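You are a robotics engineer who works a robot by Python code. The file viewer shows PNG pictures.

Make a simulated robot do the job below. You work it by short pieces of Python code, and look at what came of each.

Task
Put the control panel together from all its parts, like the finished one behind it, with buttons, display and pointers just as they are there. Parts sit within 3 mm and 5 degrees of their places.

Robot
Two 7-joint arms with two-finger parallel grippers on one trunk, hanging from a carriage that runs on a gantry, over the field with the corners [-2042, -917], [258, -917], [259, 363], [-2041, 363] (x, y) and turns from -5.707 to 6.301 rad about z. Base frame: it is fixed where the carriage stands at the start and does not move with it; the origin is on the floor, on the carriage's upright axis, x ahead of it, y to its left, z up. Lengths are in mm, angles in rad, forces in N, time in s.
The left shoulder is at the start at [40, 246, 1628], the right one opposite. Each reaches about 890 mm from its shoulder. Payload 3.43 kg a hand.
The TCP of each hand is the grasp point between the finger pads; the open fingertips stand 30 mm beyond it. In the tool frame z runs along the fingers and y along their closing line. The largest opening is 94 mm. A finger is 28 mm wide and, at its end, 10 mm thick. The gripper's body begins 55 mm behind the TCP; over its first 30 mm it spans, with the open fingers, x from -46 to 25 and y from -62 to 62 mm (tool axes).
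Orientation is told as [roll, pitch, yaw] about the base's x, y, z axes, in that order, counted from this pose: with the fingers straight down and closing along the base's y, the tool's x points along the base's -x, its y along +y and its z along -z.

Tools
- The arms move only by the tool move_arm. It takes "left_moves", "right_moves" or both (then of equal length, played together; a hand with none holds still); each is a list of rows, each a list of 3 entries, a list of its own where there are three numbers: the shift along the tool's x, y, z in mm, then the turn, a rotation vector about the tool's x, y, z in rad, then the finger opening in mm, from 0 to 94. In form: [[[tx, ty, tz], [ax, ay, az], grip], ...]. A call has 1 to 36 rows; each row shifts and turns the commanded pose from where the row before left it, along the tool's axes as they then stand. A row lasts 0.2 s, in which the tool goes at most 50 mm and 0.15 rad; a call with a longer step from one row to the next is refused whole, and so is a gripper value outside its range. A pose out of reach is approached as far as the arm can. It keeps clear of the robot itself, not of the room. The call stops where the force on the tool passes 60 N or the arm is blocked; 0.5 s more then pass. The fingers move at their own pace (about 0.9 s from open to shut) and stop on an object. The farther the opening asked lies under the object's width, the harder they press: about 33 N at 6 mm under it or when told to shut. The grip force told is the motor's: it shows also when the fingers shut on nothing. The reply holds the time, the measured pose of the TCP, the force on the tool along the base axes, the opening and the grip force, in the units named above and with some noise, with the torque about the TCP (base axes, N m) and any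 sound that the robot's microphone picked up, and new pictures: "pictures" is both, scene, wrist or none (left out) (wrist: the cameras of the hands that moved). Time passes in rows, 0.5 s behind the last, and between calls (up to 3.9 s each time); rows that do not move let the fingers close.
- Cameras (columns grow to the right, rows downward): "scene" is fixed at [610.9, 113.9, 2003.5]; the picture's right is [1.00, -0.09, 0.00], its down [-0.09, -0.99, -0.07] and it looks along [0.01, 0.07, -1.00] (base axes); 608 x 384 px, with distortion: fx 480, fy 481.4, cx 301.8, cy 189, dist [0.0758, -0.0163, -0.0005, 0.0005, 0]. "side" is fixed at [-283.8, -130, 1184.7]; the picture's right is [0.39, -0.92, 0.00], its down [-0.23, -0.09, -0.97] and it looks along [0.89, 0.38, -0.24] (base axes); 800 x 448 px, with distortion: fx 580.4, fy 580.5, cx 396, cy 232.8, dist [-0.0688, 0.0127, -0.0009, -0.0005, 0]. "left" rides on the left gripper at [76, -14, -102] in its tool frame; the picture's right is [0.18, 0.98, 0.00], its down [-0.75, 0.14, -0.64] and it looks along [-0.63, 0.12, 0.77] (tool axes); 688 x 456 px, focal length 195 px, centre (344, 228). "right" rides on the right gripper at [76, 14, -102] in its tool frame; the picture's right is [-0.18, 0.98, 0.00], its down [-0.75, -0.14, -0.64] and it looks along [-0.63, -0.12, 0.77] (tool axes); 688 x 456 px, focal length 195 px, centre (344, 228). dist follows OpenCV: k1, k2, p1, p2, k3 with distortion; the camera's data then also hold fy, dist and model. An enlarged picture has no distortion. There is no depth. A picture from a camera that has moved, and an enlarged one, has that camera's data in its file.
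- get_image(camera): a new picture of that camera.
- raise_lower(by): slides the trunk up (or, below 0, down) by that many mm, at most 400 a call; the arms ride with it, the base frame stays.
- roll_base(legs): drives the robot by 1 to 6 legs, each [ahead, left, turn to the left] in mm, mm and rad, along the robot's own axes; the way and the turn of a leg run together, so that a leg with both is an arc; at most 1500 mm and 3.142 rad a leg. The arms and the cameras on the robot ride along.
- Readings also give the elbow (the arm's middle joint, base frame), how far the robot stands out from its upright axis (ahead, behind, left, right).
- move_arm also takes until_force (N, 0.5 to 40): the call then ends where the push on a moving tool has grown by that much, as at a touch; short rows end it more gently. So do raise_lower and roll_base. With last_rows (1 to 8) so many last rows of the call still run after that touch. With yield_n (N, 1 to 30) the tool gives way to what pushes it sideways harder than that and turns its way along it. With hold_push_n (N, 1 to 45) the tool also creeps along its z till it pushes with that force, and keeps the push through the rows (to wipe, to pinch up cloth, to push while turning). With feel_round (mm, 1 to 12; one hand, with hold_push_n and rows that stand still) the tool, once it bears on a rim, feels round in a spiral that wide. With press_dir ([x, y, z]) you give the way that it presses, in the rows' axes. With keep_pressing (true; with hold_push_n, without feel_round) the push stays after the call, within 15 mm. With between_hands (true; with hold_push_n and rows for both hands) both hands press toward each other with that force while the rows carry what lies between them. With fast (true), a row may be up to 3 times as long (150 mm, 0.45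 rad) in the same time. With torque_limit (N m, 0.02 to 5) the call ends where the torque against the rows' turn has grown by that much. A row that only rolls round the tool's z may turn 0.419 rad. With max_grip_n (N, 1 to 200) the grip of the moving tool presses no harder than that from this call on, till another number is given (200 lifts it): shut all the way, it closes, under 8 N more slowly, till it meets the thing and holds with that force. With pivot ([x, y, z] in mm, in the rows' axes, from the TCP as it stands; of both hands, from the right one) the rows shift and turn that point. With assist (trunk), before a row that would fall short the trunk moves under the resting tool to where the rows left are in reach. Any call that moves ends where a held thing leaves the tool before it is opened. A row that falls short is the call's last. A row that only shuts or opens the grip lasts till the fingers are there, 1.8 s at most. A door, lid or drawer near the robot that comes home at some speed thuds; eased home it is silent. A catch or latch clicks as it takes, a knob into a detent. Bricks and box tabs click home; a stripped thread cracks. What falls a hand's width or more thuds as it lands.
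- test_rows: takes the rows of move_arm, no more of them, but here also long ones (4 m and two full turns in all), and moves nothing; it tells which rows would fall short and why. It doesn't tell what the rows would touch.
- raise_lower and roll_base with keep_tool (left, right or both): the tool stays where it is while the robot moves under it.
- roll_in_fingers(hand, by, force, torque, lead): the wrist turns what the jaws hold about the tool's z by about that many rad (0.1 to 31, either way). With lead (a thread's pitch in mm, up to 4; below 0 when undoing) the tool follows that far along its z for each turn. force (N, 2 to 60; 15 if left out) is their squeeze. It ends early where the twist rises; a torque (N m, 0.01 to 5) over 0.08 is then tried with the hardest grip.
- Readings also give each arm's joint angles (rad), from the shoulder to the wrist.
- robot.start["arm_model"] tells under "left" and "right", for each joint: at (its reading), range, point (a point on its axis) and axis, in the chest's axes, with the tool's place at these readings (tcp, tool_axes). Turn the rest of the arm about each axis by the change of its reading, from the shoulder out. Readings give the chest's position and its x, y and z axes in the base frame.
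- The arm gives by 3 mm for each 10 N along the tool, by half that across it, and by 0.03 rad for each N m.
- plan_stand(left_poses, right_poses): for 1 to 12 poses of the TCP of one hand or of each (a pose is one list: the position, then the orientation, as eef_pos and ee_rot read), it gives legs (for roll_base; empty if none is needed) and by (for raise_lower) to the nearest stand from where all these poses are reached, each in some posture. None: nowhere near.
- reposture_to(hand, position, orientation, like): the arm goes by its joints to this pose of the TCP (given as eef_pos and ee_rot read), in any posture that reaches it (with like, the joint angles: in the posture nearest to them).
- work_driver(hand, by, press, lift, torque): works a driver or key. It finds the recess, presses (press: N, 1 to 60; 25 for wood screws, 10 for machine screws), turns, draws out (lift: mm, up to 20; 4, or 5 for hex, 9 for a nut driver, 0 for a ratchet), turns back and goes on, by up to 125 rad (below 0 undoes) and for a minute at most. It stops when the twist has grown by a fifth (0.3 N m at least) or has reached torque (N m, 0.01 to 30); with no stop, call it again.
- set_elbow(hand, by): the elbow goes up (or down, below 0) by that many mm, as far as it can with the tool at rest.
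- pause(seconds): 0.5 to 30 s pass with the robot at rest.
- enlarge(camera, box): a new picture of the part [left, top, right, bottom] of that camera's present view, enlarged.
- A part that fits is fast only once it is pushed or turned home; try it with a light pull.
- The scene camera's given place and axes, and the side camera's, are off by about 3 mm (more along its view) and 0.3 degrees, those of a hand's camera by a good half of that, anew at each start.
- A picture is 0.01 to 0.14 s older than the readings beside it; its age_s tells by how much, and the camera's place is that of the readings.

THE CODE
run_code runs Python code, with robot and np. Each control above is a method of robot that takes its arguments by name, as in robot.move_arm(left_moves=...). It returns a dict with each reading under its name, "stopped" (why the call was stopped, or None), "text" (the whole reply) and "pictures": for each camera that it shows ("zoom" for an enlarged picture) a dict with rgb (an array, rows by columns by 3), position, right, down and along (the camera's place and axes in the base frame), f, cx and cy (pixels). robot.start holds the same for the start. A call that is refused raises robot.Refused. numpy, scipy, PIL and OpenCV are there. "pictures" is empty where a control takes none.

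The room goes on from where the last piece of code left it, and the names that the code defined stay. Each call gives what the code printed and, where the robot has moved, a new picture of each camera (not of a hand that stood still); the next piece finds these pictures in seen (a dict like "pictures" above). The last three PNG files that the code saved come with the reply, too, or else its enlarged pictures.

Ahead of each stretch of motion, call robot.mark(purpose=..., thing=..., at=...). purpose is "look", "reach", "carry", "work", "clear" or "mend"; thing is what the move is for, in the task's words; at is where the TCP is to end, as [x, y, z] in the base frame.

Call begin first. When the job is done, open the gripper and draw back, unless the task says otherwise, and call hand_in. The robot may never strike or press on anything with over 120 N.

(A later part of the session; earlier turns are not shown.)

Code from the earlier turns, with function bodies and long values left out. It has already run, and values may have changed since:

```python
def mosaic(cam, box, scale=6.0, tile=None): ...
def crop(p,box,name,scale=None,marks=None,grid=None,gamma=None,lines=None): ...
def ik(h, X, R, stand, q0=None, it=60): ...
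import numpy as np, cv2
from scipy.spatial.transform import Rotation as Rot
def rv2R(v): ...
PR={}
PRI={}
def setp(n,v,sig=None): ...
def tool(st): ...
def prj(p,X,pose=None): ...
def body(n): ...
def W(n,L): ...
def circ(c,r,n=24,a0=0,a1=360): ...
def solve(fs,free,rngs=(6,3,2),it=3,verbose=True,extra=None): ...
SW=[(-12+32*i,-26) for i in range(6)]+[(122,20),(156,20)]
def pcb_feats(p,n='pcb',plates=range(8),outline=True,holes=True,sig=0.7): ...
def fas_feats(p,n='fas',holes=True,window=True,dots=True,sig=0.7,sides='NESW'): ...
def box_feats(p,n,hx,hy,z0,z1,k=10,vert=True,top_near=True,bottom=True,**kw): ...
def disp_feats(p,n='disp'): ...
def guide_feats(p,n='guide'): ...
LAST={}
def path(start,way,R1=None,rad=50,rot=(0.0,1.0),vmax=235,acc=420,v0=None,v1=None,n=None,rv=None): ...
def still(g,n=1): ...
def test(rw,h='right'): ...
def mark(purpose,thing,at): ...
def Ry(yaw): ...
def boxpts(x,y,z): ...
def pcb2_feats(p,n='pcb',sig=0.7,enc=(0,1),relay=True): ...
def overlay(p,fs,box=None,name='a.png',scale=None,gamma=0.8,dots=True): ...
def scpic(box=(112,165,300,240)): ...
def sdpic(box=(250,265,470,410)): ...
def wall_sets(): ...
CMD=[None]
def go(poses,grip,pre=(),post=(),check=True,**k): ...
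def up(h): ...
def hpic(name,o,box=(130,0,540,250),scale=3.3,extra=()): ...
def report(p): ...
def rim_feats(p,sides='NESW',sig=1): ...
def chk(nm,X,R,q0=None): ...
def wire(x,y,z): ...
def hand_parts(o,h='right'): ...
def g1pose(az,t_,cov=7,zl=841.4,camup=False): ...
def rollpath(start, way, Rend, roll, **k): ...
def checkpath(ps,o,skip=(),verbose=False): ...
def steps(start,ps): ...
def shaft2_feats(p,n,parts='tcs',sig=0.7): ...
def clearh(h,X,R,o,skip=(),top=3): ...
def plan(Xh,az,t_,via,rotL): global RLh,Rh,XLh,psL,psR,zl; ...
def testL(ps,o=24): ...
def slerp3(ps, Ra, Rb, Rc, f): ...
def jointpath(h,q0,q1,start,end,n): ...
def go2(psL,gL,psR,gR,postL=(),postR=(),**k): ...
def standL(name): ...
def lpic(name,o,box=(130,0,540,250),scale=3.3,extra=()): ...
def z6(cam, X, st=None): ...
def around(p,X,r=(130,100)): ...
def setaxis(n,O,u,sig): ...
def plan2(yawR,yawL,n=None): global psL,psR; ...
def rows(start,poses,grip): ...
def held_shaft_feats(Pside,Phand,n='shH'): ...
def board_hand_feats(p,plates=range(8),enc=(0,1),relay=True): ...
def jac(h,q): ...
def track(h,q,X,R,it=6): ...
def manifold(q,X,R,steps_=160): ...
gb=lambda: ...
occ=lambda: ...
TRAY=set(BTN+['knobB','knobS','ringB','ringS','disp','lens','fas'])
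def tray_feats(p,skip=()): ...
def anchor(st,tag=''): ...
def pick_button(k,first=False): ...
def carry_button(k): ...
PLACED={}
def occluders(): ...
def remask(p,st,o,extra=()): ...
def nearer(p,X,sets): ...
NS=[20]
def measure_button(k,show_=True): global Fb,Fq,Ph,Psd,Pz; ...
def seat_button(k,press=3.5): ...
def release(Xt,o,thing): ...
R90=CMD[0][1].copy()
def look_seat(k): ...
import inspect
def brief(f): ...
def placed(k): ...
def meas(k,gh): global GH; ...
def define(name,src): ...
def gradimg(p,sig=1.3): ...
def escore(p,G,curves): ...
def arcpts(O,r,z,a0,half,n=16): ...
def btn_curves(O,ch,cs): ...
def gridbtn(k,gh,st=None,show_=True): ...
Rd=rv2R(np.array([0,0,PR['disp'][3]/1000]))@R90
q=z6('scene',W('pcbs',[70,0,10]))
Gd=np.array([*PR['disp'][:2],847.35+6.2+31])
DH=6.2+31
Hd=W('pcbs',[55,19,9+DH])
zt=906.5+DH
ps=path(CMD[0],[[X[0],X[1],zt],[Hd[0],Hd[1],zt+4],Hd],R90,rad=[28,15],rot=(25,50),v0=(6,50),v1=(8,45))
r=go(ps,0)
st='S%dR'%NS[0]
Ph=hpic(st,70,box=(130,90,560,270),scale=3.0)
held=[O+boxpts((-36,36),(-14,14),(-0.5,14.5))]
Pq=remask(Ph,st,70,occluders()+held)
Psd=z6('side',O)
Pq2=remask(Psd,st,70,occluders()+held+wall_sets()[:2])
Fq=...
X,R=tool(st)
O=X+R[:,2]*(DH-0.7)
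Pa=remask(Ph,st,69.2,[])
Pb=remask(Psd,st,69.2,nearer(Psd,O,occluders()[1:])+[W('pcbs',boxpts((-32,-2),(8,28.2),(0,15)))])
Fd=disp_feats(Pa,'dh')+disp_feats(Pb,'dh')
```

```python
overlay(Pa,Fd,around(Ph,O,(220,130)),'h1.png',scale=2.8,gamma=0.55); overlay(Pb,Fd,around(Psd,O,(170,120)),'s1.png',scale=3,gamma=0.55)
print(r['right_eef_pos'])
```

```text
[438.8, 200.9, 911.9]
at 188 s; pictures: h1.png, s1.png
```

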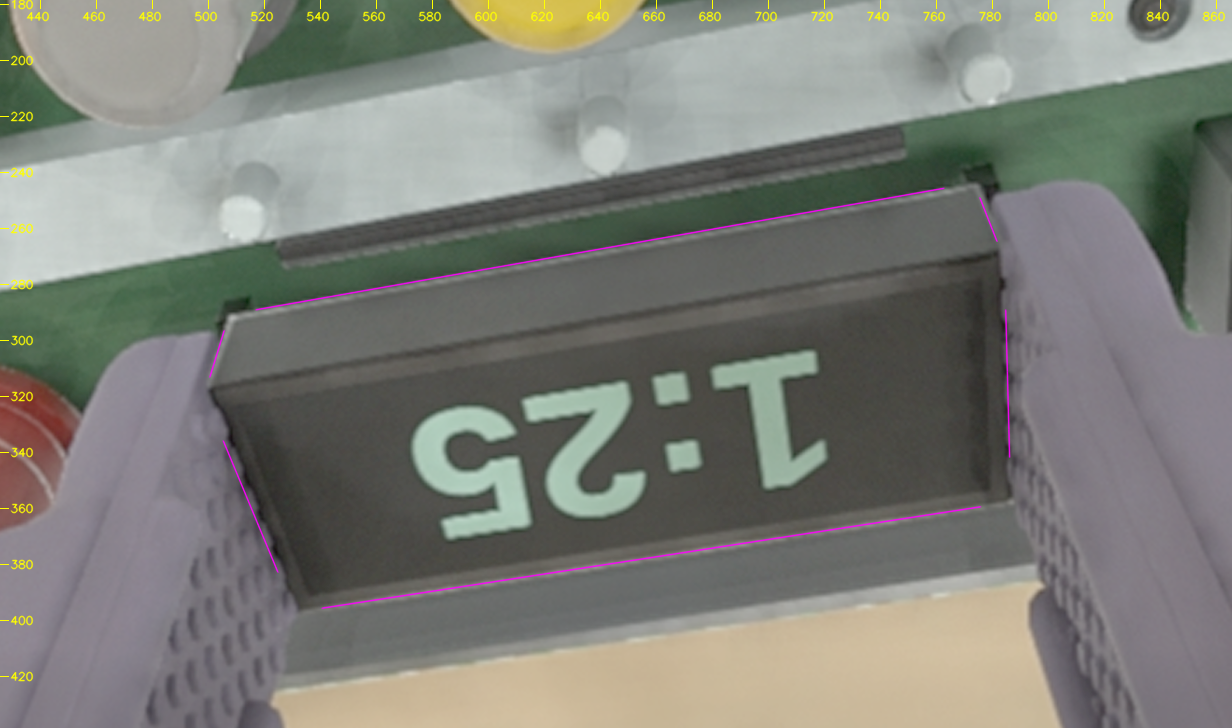

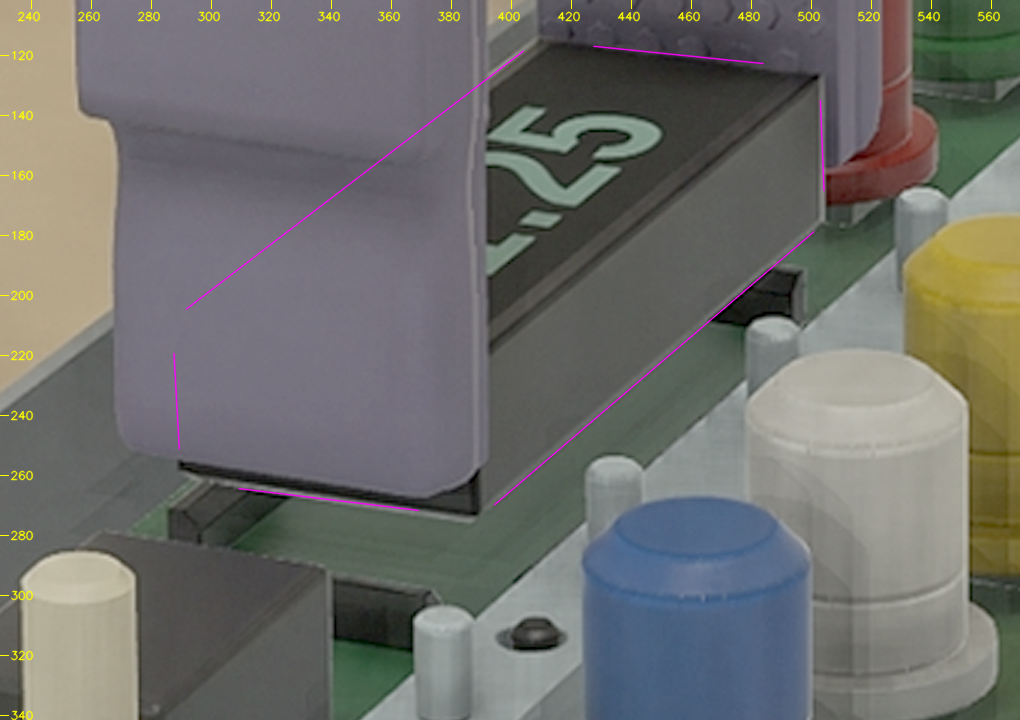

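```python
anchor(st,'disp')
dl=W('pcbs',[55,19,0])-body('dh')[0]; dl[2]+=0.4
Xt=CMD[0][0]+dl; Rt=CMD[0][1]
r=go([(Xt+up(h),Rt) for h in (8.3,6,3.5,1.5,-0.5,-2.8)],0,until_force=18,check=False)
print(Xt,r['right_eef_pos'],r['right_ft_force'],r['right_moment'])
q=z6('side',W('pcbs',[55,19,6])); crop(q,around(q,W('pcbs',[55,19,6]),(170,120)),'s1.png',scale=3,gamma=0.55,lines=[prj(q,W('pcbs',[[20,6,13.2],[90,6,13.2],[90,32,13.2]]))])
```

```text
t 189.8 stop None | R [440.4, 201.6, 904.7] [0.003, -0.002, 1.569] F [0.5, -1.6, 8.8] M [-0.03, 0.13, 0.0] open 69.2 12.3
    ["right joints allow a turn about the tool's z of: [3.491, -4.014]"]
   rows 6 reading-cmd [1.77 0.53 4.27] [ 2.    3.   -5.29] elbow [568.4, -133.5, 1115.0] chest z 1420.7
[438.63 201.07 903.23] [440.4, 201.6, 904.7] [0.5, -1.6, 8.8] [-0.03, 0.13, 0.0]
at 190 s; pictures: scene, right, side, s1.png
```

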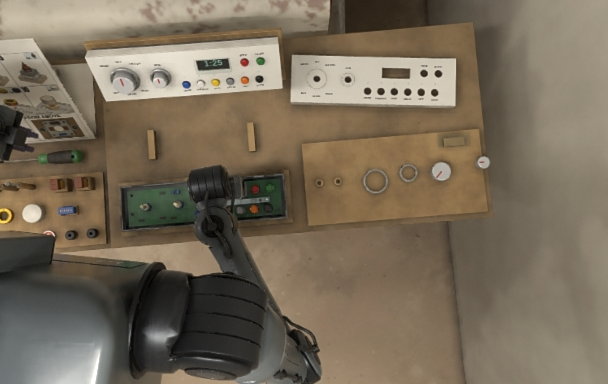

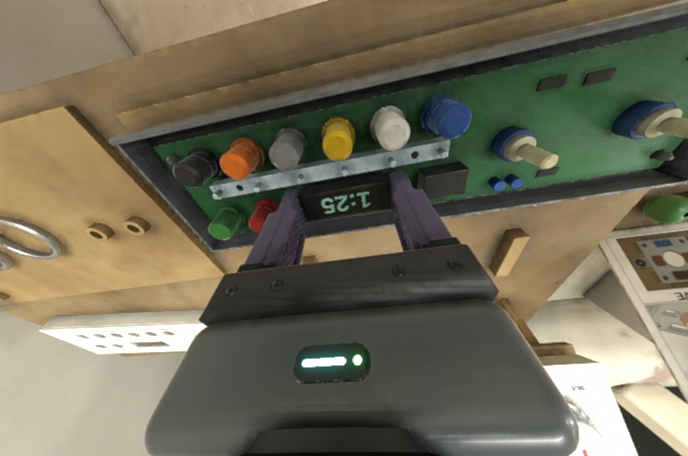

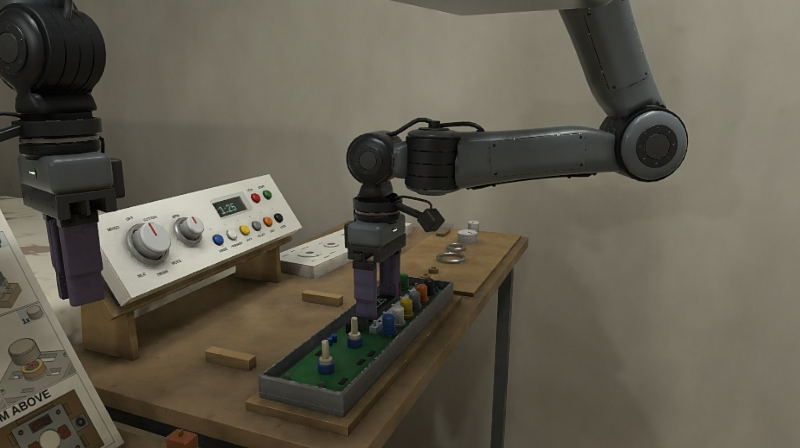

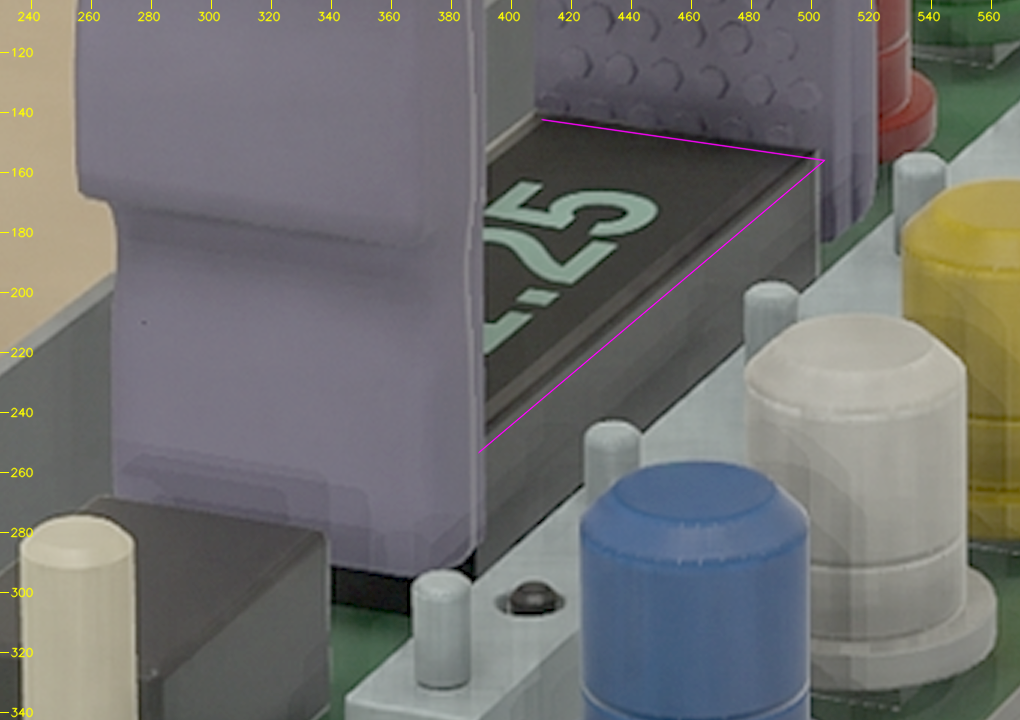

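```python
Xr=Xt+up(1.2); release(Xr,76,'display')
PLACED['disp']='dh'; PR['dh']=np.array([*W('pcbs',[55,19,0]),0,0,0.])
q=z6('side',W('pcbs',[55,19,6])); crop(q,around(q,W('pcbs',[55,19,6]),(170,120)),'s1.png',scale=3,gamma=0.55,lines=[prj(q,W('pcbs',[[20,6,13.2],[90,6,13.2],[90,32,13.2]]))])
q=mosaic('scene',[280,35,480,125]) if False else None
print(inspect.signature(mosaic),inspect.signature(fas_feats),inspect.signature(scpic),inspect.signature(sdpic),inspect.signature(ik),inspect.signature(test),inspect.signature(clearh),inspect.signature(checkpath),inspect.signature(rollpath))
for f in ['fas_feats','rim_feats','wall_sets']: brief(f)
```

```text
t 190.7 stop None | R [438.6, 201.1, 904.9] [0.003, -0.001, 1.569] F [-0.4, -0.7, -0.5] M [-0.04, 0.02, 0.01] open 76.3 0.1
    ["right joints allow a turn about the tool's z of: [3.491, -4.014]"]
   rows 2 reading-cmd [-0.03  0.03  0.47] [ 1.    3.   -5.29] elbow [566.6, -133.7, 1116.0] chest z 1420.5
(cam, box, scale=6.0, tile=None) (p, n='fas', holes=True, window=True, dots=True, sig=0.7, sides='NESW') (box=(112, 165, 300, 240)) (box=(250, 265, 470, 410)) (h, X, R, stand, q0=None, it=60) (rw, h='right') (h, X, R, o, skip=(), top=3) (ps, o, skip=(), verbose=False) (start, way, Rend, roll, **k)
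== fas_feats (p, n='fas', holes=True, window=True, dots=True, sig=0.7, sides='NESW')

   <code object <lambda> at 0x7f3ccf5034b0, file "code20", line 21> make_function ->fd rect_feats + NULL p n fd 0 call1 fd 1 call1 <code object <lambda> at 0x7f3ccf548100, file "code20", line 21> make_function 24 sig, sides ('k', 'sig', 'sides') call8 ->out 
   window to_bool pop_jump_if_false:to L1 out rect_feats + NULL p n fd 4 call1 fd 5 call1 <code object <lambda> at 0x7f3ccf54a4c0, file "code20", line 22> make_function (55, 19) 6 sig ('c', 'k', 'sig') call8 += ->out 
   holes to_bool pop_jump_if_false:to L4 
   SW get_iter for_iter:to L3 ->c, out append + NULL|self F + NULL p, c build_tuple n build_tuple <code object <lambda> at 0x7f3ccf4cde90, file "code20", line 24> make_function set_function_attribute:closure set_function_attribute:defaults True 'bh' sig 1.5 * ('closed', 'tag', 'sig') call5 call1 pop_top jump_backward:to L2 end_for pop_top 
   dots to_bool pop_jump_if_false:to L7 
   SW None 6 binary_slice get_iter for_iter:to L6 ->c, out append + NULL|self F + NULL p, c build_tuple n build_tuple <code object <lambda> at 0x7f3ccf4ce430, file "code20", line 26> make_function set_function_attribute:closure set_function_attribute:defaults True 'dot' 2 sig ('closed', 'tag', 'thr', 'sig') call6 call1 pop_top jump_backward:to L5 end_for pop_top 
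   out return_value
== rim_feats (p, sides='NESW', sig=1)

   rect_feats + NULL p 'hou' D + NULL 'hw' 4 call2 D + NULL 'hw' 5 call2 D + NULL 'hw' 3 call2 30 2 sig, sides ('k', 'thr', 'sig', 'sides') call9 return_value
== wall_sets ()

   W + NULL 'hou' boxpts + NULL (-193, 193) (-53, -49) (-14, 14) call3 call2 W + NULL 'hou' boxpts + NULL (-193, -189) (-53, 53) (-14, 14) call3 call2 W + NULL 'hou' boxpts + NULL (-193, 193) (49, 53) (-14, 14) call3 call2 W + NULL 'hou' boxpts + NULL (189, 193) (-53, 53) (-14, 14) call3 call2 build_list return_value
at 191 s; pictures: scene, right, side, s1.png
```

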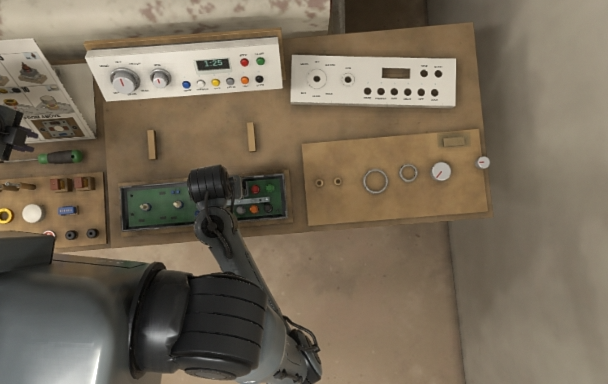

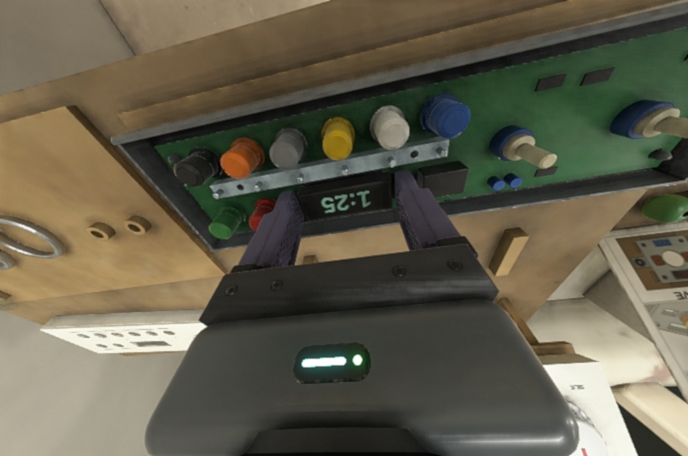

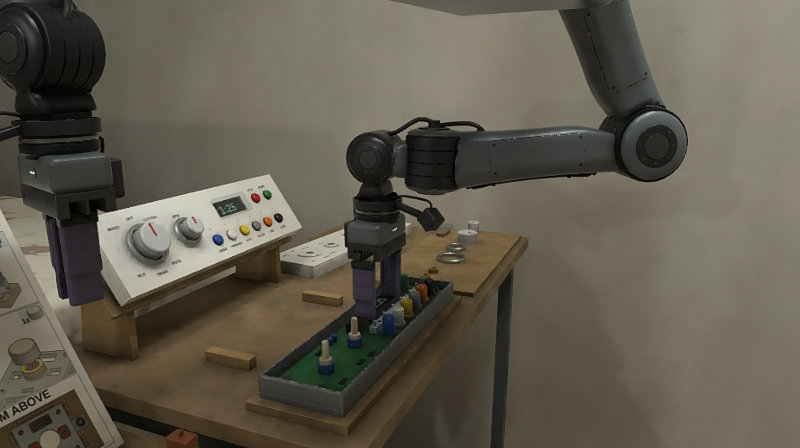

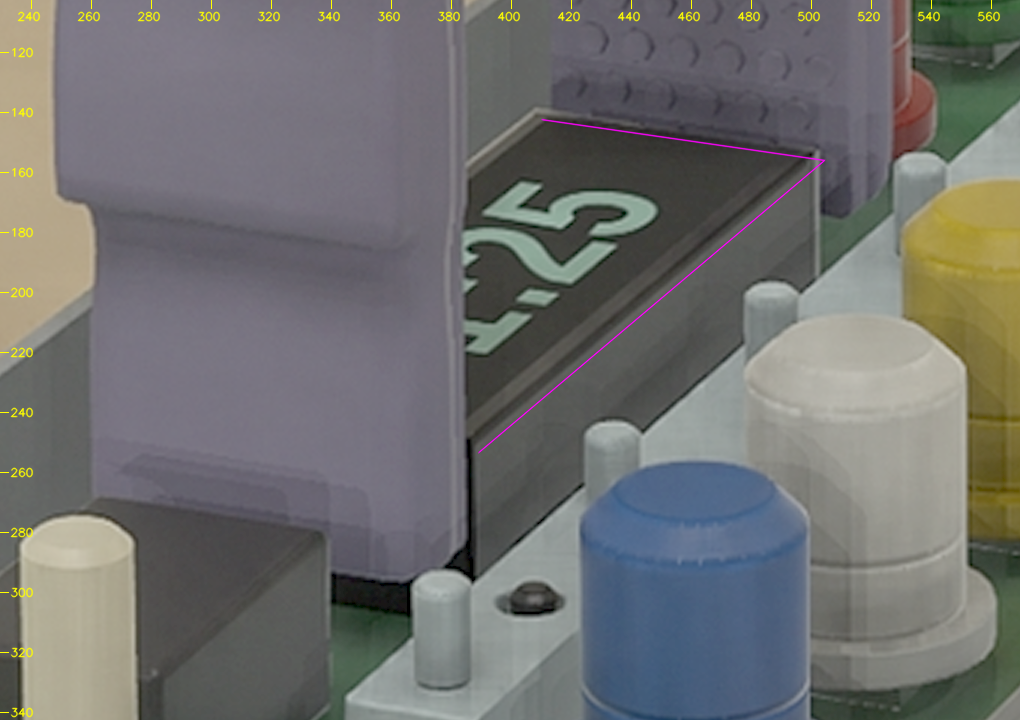

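```python
brief('btn_feats')
A=z6('side',W('mod',[40,0,0])); B=z6('side',W('mod',[-150,0,-10])); C=z6('scene',W('mod',[90,0,0]))
def mlines(q,top):
    L=[]
    for c in SW: L+= [prj(q,W('mod',circ([*c,top],5.62,24))), prj(q,W('mod',circ([*c,0],9.1,24)))]
    L.append(prj(q,W('mod',[[-197.2,-57,0],[197.2,-57,0],[197.2,57,0],[-197.2,57,0],[-197.2,-57,0],[-197.2,-57,-25],[-197.2,57,-25],[-197.2,57,0]])))
    return L
crop(A,[100,0,800,448],'s1.png',scale=2,lines=mlines(A,7.5),gamma=0.9)
crop(B,[0,0,800,448],'s2.png',scale=1.7,lines=mlines(B,7.5),gamma=0.7)
crop(C,[0,0,608,384],'c1.png',scale=2.2,lines=mlines(C,7.5),gamma=0.9)
```

```text
== btn_feats (p, n, held=False)

   build_list ->out 
   p 'cam' [] 'scene' compare_op:bool(==) pop_jump_if_false:to L1 
   out arcF + NULL p, n D + NULL 'bd' 0 call2 0 70 call5 arcF + NULL p, n D + NULL 'bd' 2 call2 D + NULL 'bd' 3 call2 180 2 ('thr',) call6 + arcF + NULL p, n D + NULL 'bd' 1 call2 <code object <lambda> at 0x7f3ccf1a75a0, file "<string>", line 14> make_function 60 False 1.2 ('near', 'sig') call7 + += ->out 
   out return_value 
   held to_bool pop_jump_if_true:to L2 out silF + NULL p, n D + NULL 'bd' 1 call2 10 20 call5 += ->out 
   out arcF + NULL p, n D + NULL 'bd' 0 call2 0 60 call5 arcF + NULL p, n D + NULL 'bd' 2 call2 D + NULL 'bd' 3 call2 50 False 2 ('near', 'thr') call7 + arcF + NULL p, n D + NULL 'bd' 1 call2 D + NULL 'bd' 4 call2 55 2 1.5 0 2 ('thr', 'rng', 'pol', 'sig') call9 + += ->out 
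   out return_value
at 191 s; pictures: s1.png, s2.png, c1.png
```

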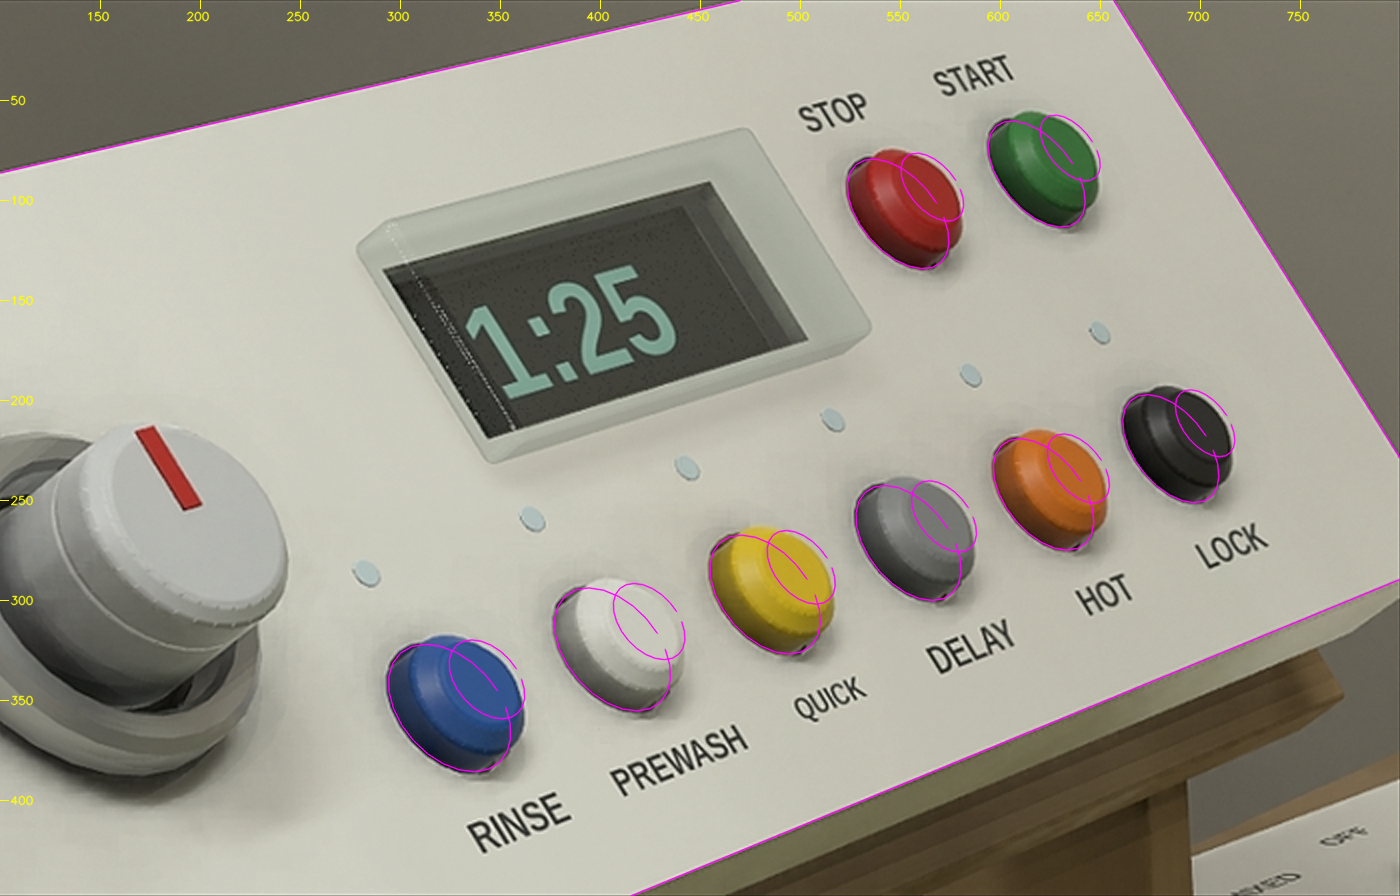

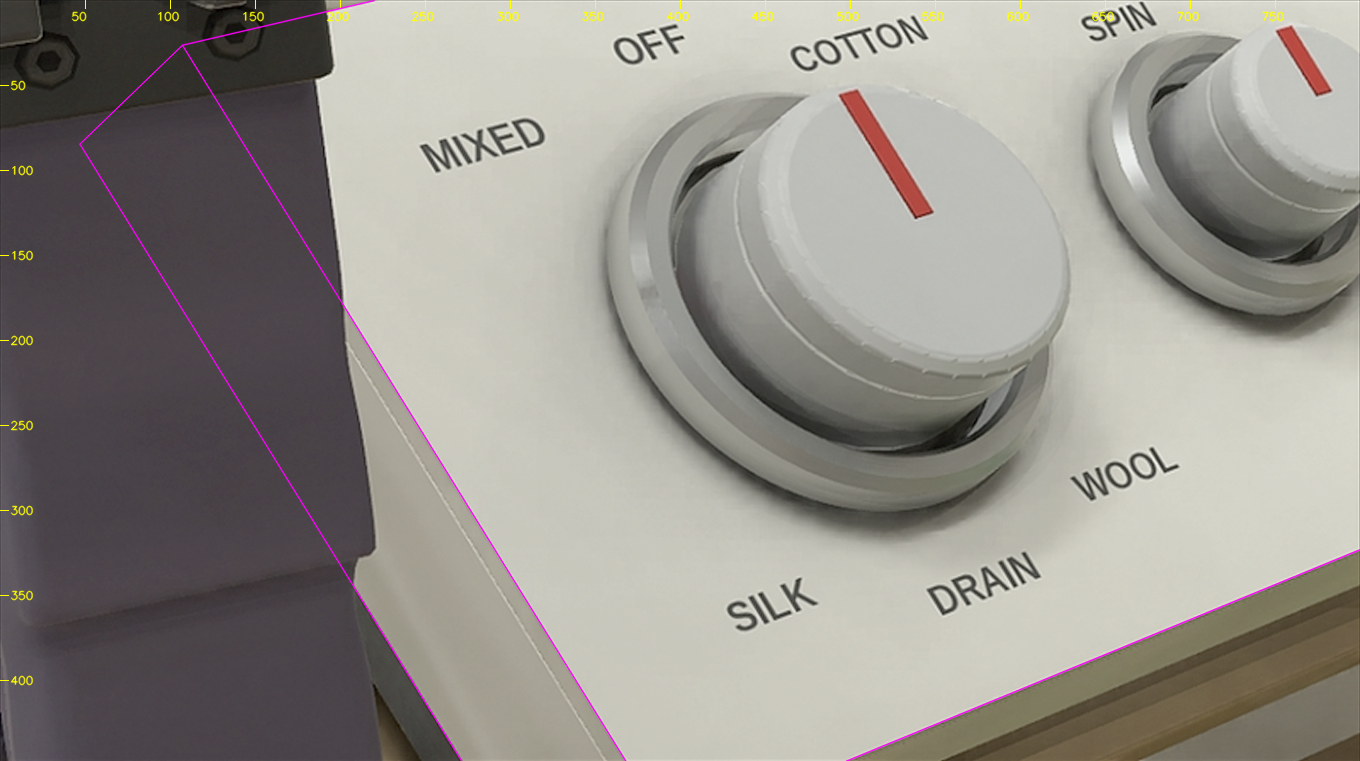

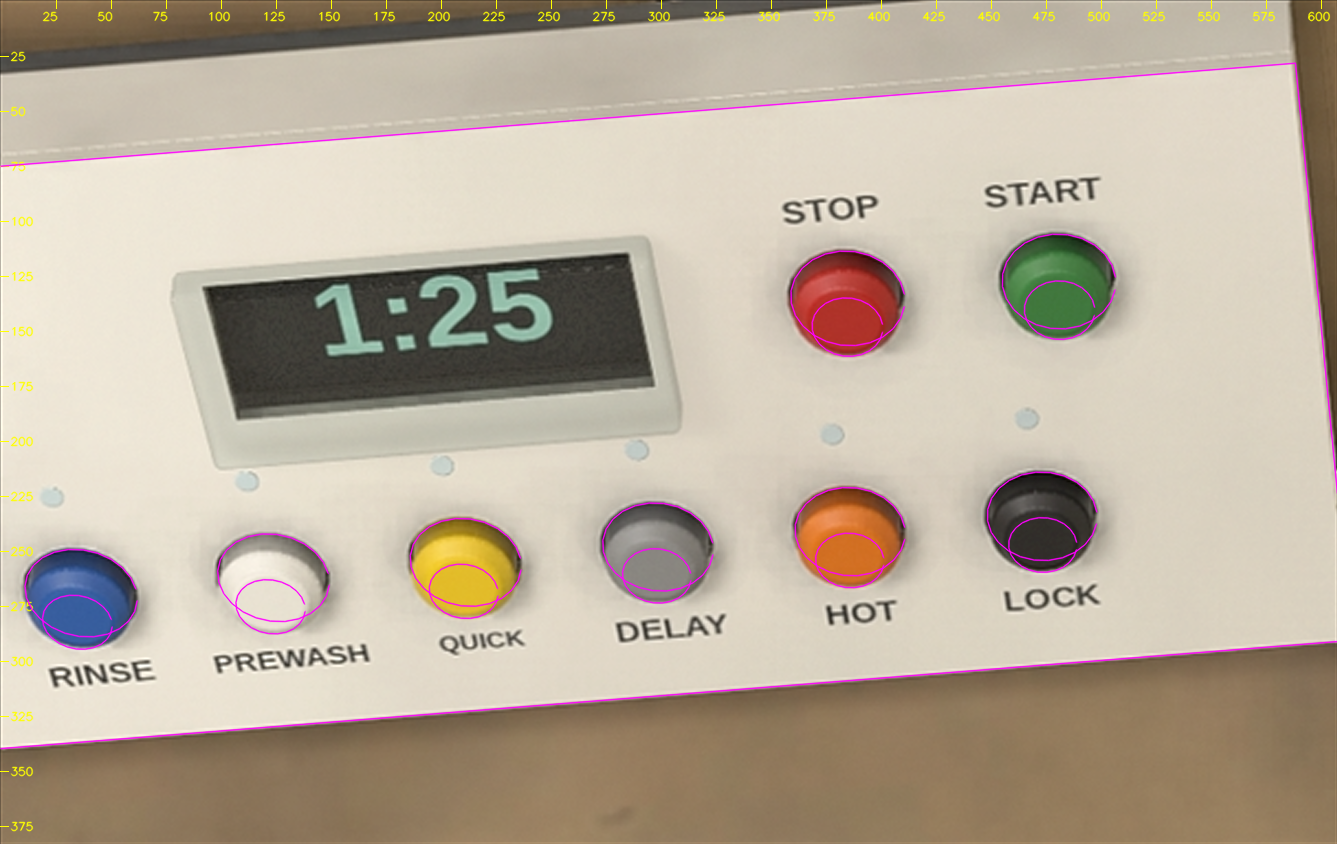

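```python
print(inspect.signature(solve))
Pf=scpic((280,35,480,125)); Sf=z6('side',W('fas',[-120,0,0])); Sf2=z6('side',W('fas',[60,0,0]))
Ff=fas_feats(Pf)+fas_feats(Sf,holes=False,window=False,dots=False)+fas_feats(Sf2,dots=False)
PRI['fas']=(PR['fas'].copy(),np.array([1,1,0.3,4]))
solve(Ff,['fas'],(6,4,3,2),2)
overlay(Pf,Ff,None,'c1.png',scale=1.15,gamma=0.9); overlay(Sf,Ff,None,'s1.png',scale=1.5,gamma=0.8); overlay(Sf2,Ff,None,'s2.png',scale=1.5,gamma=0.8)
```

```text
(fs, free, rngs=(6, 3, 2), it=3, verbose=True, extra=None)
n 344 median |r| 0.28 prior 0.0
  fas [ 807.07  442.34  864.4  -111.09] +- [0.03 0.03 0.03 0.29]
at 191 s; pictures: c1.png, s1.png, s2.png
```

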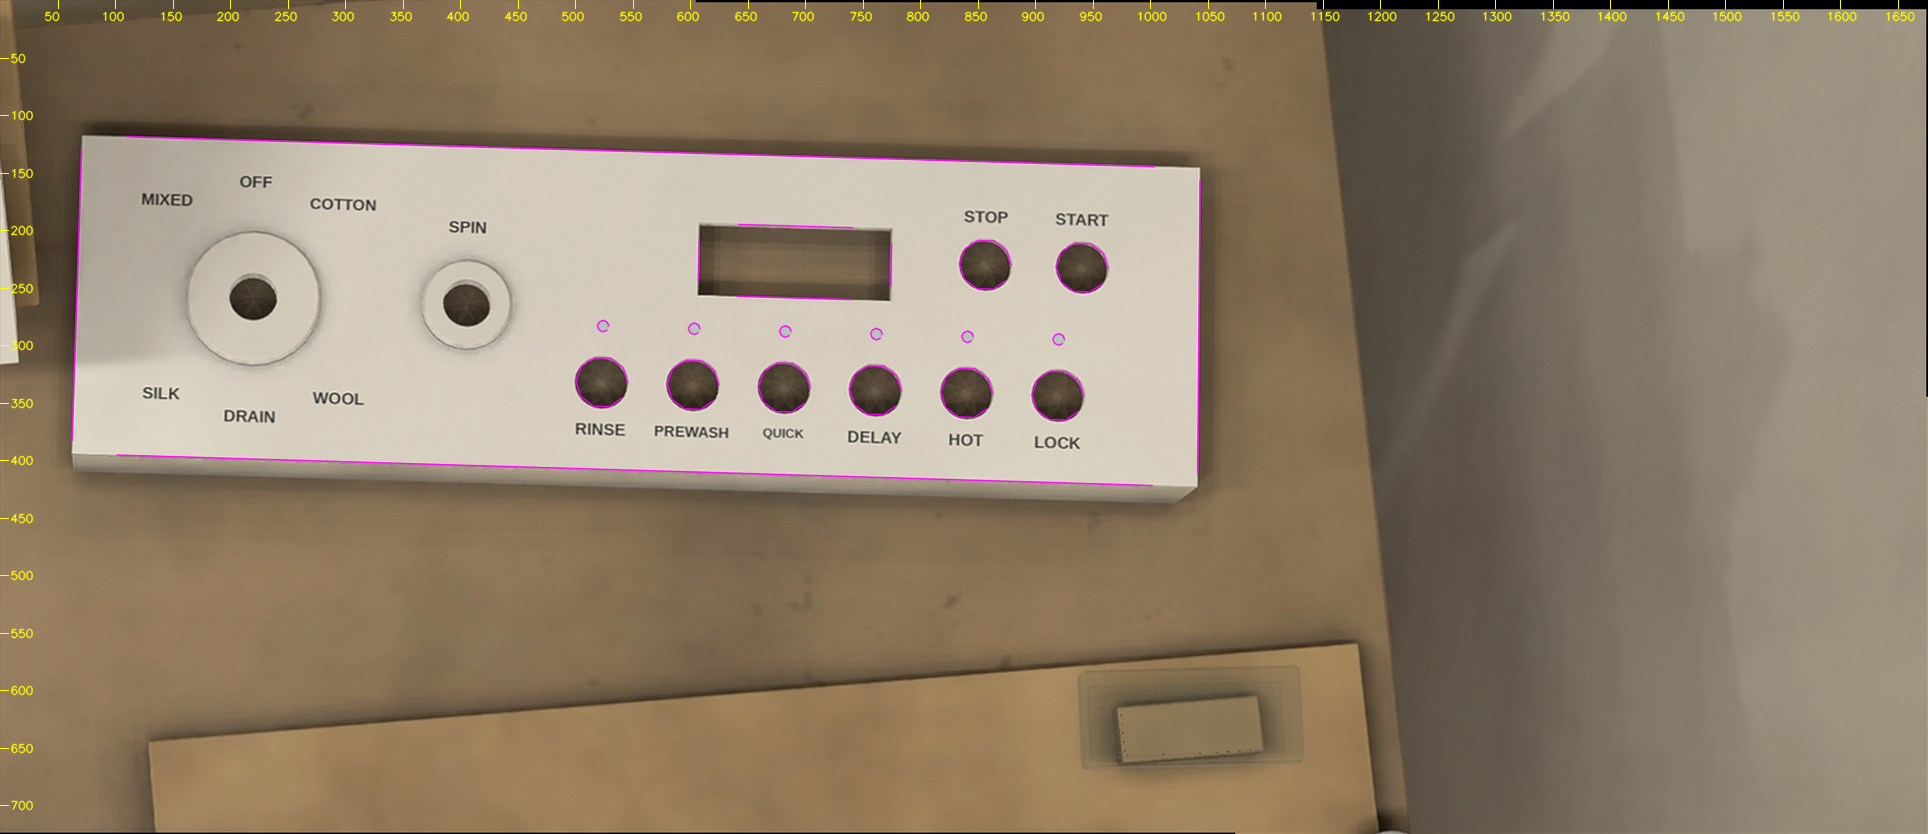

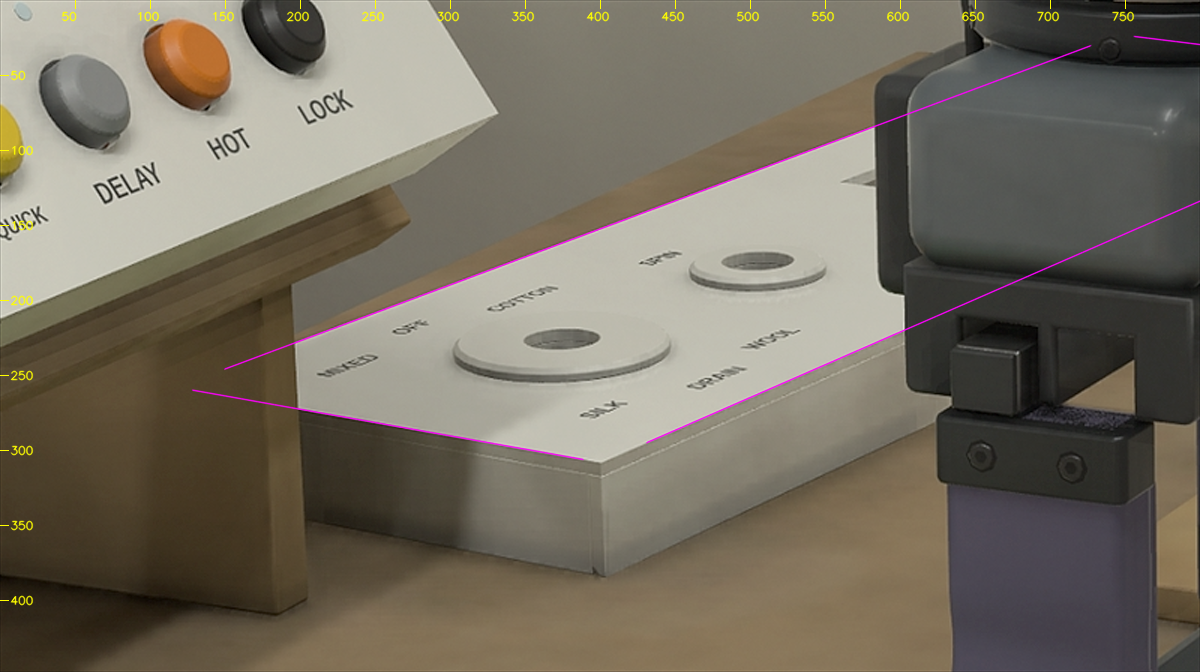

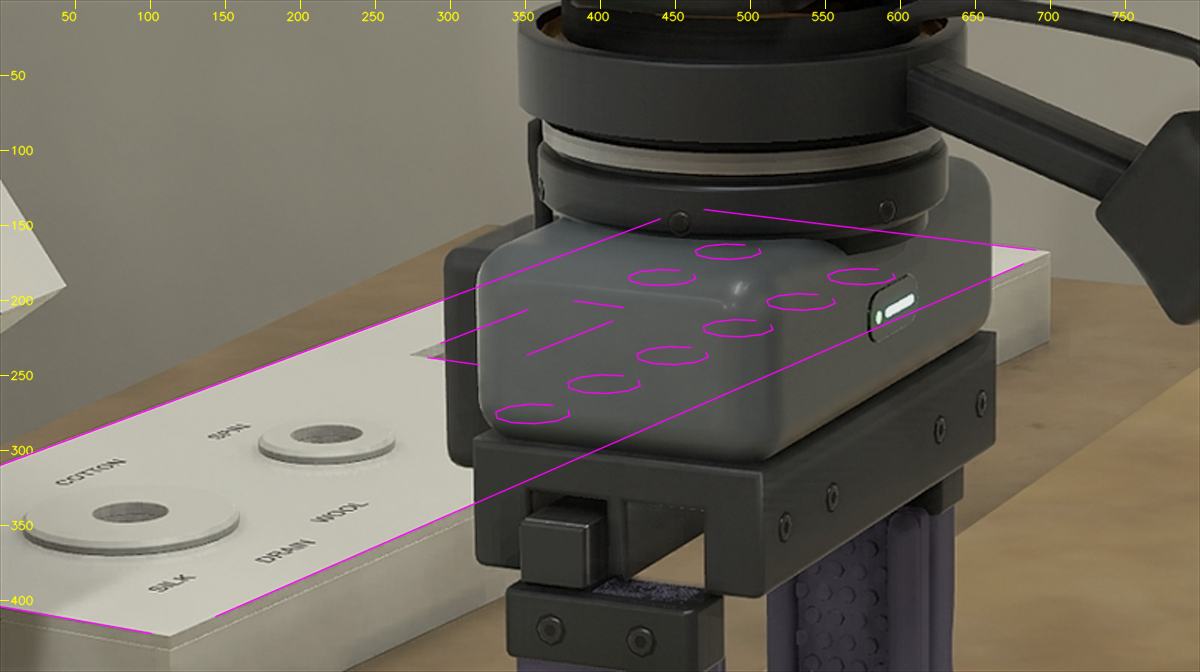

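```python
GF=np.array([38.3,-25.45,25.7])
Gf=W('fas',GF); Rf=rv2R(np.array([0,0,np.pi/2+PR['fas'][3]/1000]))@R90; X=CMD[0][0]
mark('reach','front plate',Gf)
ps=path(CMD[0],[X+up(46),Gf+up(58),Gf+up(13)],Rf,rad=[22,28],rot=(38,20),v0=(8,70),v1=(10,60))
print(len(ps),checkpath(ps,76) if False else '')
r=go(ps,76)
NS[0]+=1; st='S%dR'%NS[0]
Ph=hpic(st,76,box=(130,20,560,270),scale=3.0)
Fq=fas_feats(Ph)
solve(Fq,[st],(16,10,5,3,2),2); report(Ph)
X,R=tool(st); Xf,Rfas=body('fas'); print('tcp in fas',Rfas.T@(X-Xf),'rot',Rot.from_matrix(R@(rv2R(np.array([0,0,np.pi+PR['fas'][3]/1000]))@Ry(0)).T).as_rotvec()*1e3)
overlay(Ph,Fq,None,'h1.png',scale=1.0,gamma=1.0)
q=z6('side',Gf); crop(q,[150,50,650,400],'s1.png',scale=2.2,gamma=0.8)
```

```text
19 
Traceback (most recent call last):
  File "code115", line 6, in <module>
    r=go(ps,76)
AssertionError: right hand would fall short: row 5, 6, 7, 8, 9, 10, 11, 12 (row 5: the arm would meet the robot's body; short by 4.0 mm and 0.0 rad; another posture of the arm reaches the last pose; with assist the robot looks for a place from which the rows are in reach)
at 191 s; pictures: scene, side
```

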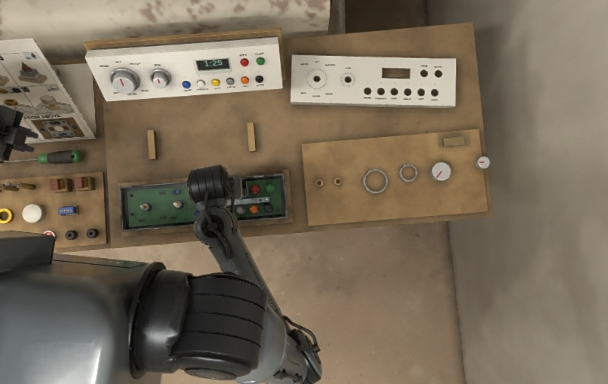

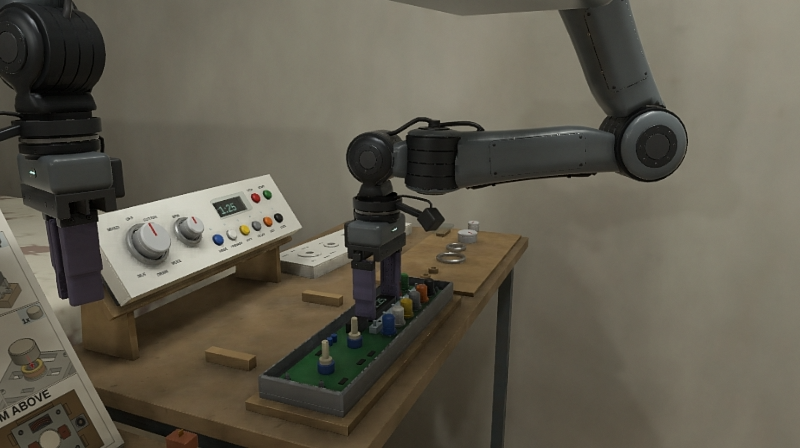

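```python
X=CMD[0][0]
def tst(ps,g=76,start=None):
    rw=rows(start or CMD[0],ps,g); return robot.test_rows(right_moves=rw[:36])['text'][:260]
for name,dy in(('174',np.pi/2),('-6',-np.pi/2)):
    Rf=rv2R(np.array([0,0,dy+PR['fas'][3]/1000]))@R90; Rp=rv2R(np.array([0,0,dy]))@R90
    for rot in((38,20),(150,20)):
        ps=path(CMD[0],[X+up(46),Gf+up(58),Gf+up(13)],Rf,rad=[22,28],rot=rot,v0=(8,70),v1=(10,60))
        print(name,rot,len(ps),tst(ps))
        Hp=W('hou',[GF[0],GF[1],0]); Hp[2]=887.4+GF[2]
        more=[(Gf,Rf),(Gf+up(75),Rf),(np.array([800,280,Gf[2]+78]),Rf),(np.array([650,200,Gf[2]+78]),Rp),(np.array([520,170,Gf[2]+78]),Rp),(Hp+up(55),Rp),(Hp,Rp)]
        print('   all',tst(ps+more))
print(LAST if not callable(LAST) else '')
```

```text
174 (38, 20) 19 right hand would fall short: row 5, 6, 7, 8, 9, 10, 11, 12 (row 5: the arm would meet the robot's body; short by 4.0 mm and 0.0 rad; another posture of the arm reaches the last pose; with assist the robot looks for a place from which the rows are in reach)
   all right hand would fall short: row 5, 6, 7, 8, 9, 10, 11, 12, 13, 14, 15, 16, 17, 18, 19, 20, 21, 22, 23, 24, 25 (row 5: the arm would meet the robot's body; short by 4.0 mm and 0.0 rad; another posture of the arm reaches the last pose; with assist the robot loo
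174 (150, 20) 21 right hand would fall short: row 6, 7, 8, 9, 10, 11, 12, 13, 14, 15, 16 (row 6: the arm would meet the robot's body; short by 23.0 mm and 0.0 rad; another posture of the arm reaches the last pose; with assist the robot looks for a place from which the rows are
   all right hand would fall short: row 6, 7, 8, 9, 10, 11, 12, 13, 14, 15, 16, 17, 18, 19, 20, 21, 22, 23, 24, 25, 26, 27 (row 6: the arm would meet the robot's body; short by 23.0 mm and 0.0 rad; another posture of the arm reaches the last pose; with assist the rob
-6 (38, 20) 20 every row is in reach
   all every row is in reach
-6 (150, 20) 22 right hand would fall short: row 6, 7, 8, 9, 10, 11, 12, 13, 14, 15, 16, 17, 18 (row 6: the arm would meet the robot's body; short by 46.0 mm and 0.0 rad; another posture of the arm reaches the last pose; with assist the robot looks for a place from which the 
   all right hand would fall short: row 6, 7, 8, 9, 10, 11, 12, 13, 14, 15, 16, 17, 18, 19, 20, 21, 22 (row 6: the arm would meet the robot's body; short by 46.0 mm and 0.0 rad; another posture of the arm reaches the last pose; with assist the robot looks for a place
{'stopped': None, 'text': "time: 190.7\nleft_eef_pos: [59.8, 329.6, 1030.0]\nleft_ee_rot: [-0.003, 0.004, -0.344]\nleft_ft_force: [-0.6, 0.6, -0.1]\nleft_moment: [-0.01, -0.01, 0.0]\nleft_opening: 17.7\nleft_grasp_force: 0.0\nleft_joint angles: [1.604, 0.967, -2.142, 2.375, -1.166, -0.365, 1.175]\nleft_elbow: [-201.9, 356.9, 1410.2]\nright_eef_pos: [438.6, 201.1, 904.9]\nright_ee_rot: [0.003, -0.001, 1.569]\nright_ft_force: [-0.4, -0.7, -0.5]\nright_moment: [-0.04, 0.02, 0.01]\nright_opening: 76.3\nright_grasp_force: 0.1\nright_joint angles: [-0.456, 0.318, -0.553, 2.15, 0.342, -1.6, 0.099]\nright_elbow: [566.6, -133.7, 1116.0]\nright joints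 allow a turn about the tool's z of: [3.491, -4.014]\ntrunk travel left (down, up): [-573.0, 208.0]\nrobot x, y, heading: [254.6, 10.4, 1.382]\nstands out: [366.0, 158.0, 587.0, 411.0]\nchest position: [253.5, 9.4, 1420.5]\nchest axes: [[0.1888, 0.982, 0.0], [-0.982, 0.1888, 0.0], [0.0, 0.0, 1.0]]", 'time': 190.7, 'left_eef_pos': [59.8, 329.6, 1030.0], 'left_ee_rot': [-0.003, 0.004, -0.344], 'left_ft_force': [-0.6, 0.6, -0.1], 'left_moment': [-0.01, -0.01, 0.0], 'left_opening': 17.7, 'left_grasp_force': 0.0, 'left_joint angles': [1.604, 0.967, -2.142, 2.375, -1.166, -0.365, 1.175], 'left_elbow': [-201.9, 356.9, 1410.2], 'right_eef_pos': [438.6, 201.1, 904.9], 'right_ee_rot': [0.003, -0.001, 1.569], 'right_ft_force': [-0.4, -0.7, -0.5], 'right_moment': [-0.04, 0.02, 0.01], 'right_opening': 76.3, 'right_grasp_force': 0.1, 'right_joint angles': [-0.456, 0.318, -0.553, 2.15, 0.342, -1.6, 0.099], 'right_elbow': [566.6, -133.7, 1116.0], 'trunk travel left (down, up)': [-573.0, 208.0], 'robot x, y, heading': [254.6, 10.4, 1.382], 'stands out': [366.0, 158.0, 587.0, 411.0], 'chest position': [253.5, 9.4, 1420.5], 'chest axes': [[0.1888, 0.982, 0.0], [-0.982, 0.1888, 0.0], [0.0, 0.0, 1.0]], 'arm_model': {'left': {'at': [0.17523, 0.08831, 0.3173, 1.55544, 0.15691, -1.75161, -0.48223], 'range': [[-1.15192, 2.96706], [-0.40143, 2.56563], [-2.56563, 2.56563], [0.03491, 2.51327], [-1.46608, 1.46608], [-2.00713, 2.00713], [-3.00197, 3.00197]], 'point': [[40.0, 173.2, 0.0], [40.0, 246.2, 0.0], [57.6, 255.1, -99.7], [127.9, 285.8, -326.3], [397.1, 376.7, -306.7], [465.2, 412.4, -292.7], [465.2, 412.4, -347.7]], 'axis': [[0.0, -1.0, 0.0], [0.9847, 0.0, 0.1743], [-0.1736, -0.0882, 0.9809], [0.3218, -0.9464, -0.0281], [-0.1594, -0.0834, 0.9837], [0.4638, -0.886, 0.0], [0.0, 0.0, 1.0]], 'slides':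 [False, False, False, False, False, False, False], 'tcp': [465.2, 412.4, -482.7], 'tool_axes': [[-1.0, 0.0001, 0.0], [0.0001, 1.0, 0.0], [0.0, 0.0, -1.0]]}, 'right': {'at': [0.15411, -0.06667, -0.36477, 1.54741, -0.0466, -1.71514, 0.41678], 'range': [[-1.15192, 2.96706], [-0.40143, 2.56563], [-2.56563, 2.56563], [0.03491, 2.51327], [-1.46608, 1.46608], [-2.00713, 2.00713], [-3.00197, 3.00197]], 'point': [[40.0, -173.2, 0.0], [40.0, -246.2, 0.0], [55.6, -239.4, -100.2], [120.6, -212.5, -328.8], [385.9, -109.5, -319.1], [456.7, -78.2, -307.8], [456.7, -78.2, -362.8]], 'axis': [[0.0, -1.0, 0.0], [-0.9881, 0.0, -0.1535], [0.1532, 0.0666, -0.986], [0.3621, -0.9321, -0.0067], [0.1316, 0.0582, -0.9896], [0.4047, -0.9144, 0.0], [0.0, 0.0, -1.0]], 'slides': [False, False, False, False, False, False, False], 'tcp': [456.7, -78.2, -497.8], 'tool_axes': [[-1.0, 0.0001, 0.0], [0.0001, 1.0, 0.0], [0.0, 0.0, -1.0]]}}, 'cut short': 'leg 1', "left joints allow a turn about the tool's z of": [4.189, -1.745], "right joints allow a turn about the tool's z of": [3.491, -4.014], 'left_mean force': [0.18, 0.05, -0.11], 'right_mean force': [0.01, 0.05, 0.06], 'right hand out of reach, approached as far as the arm can': 'row 1'}
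at 191 s; pictures: scene, side
```

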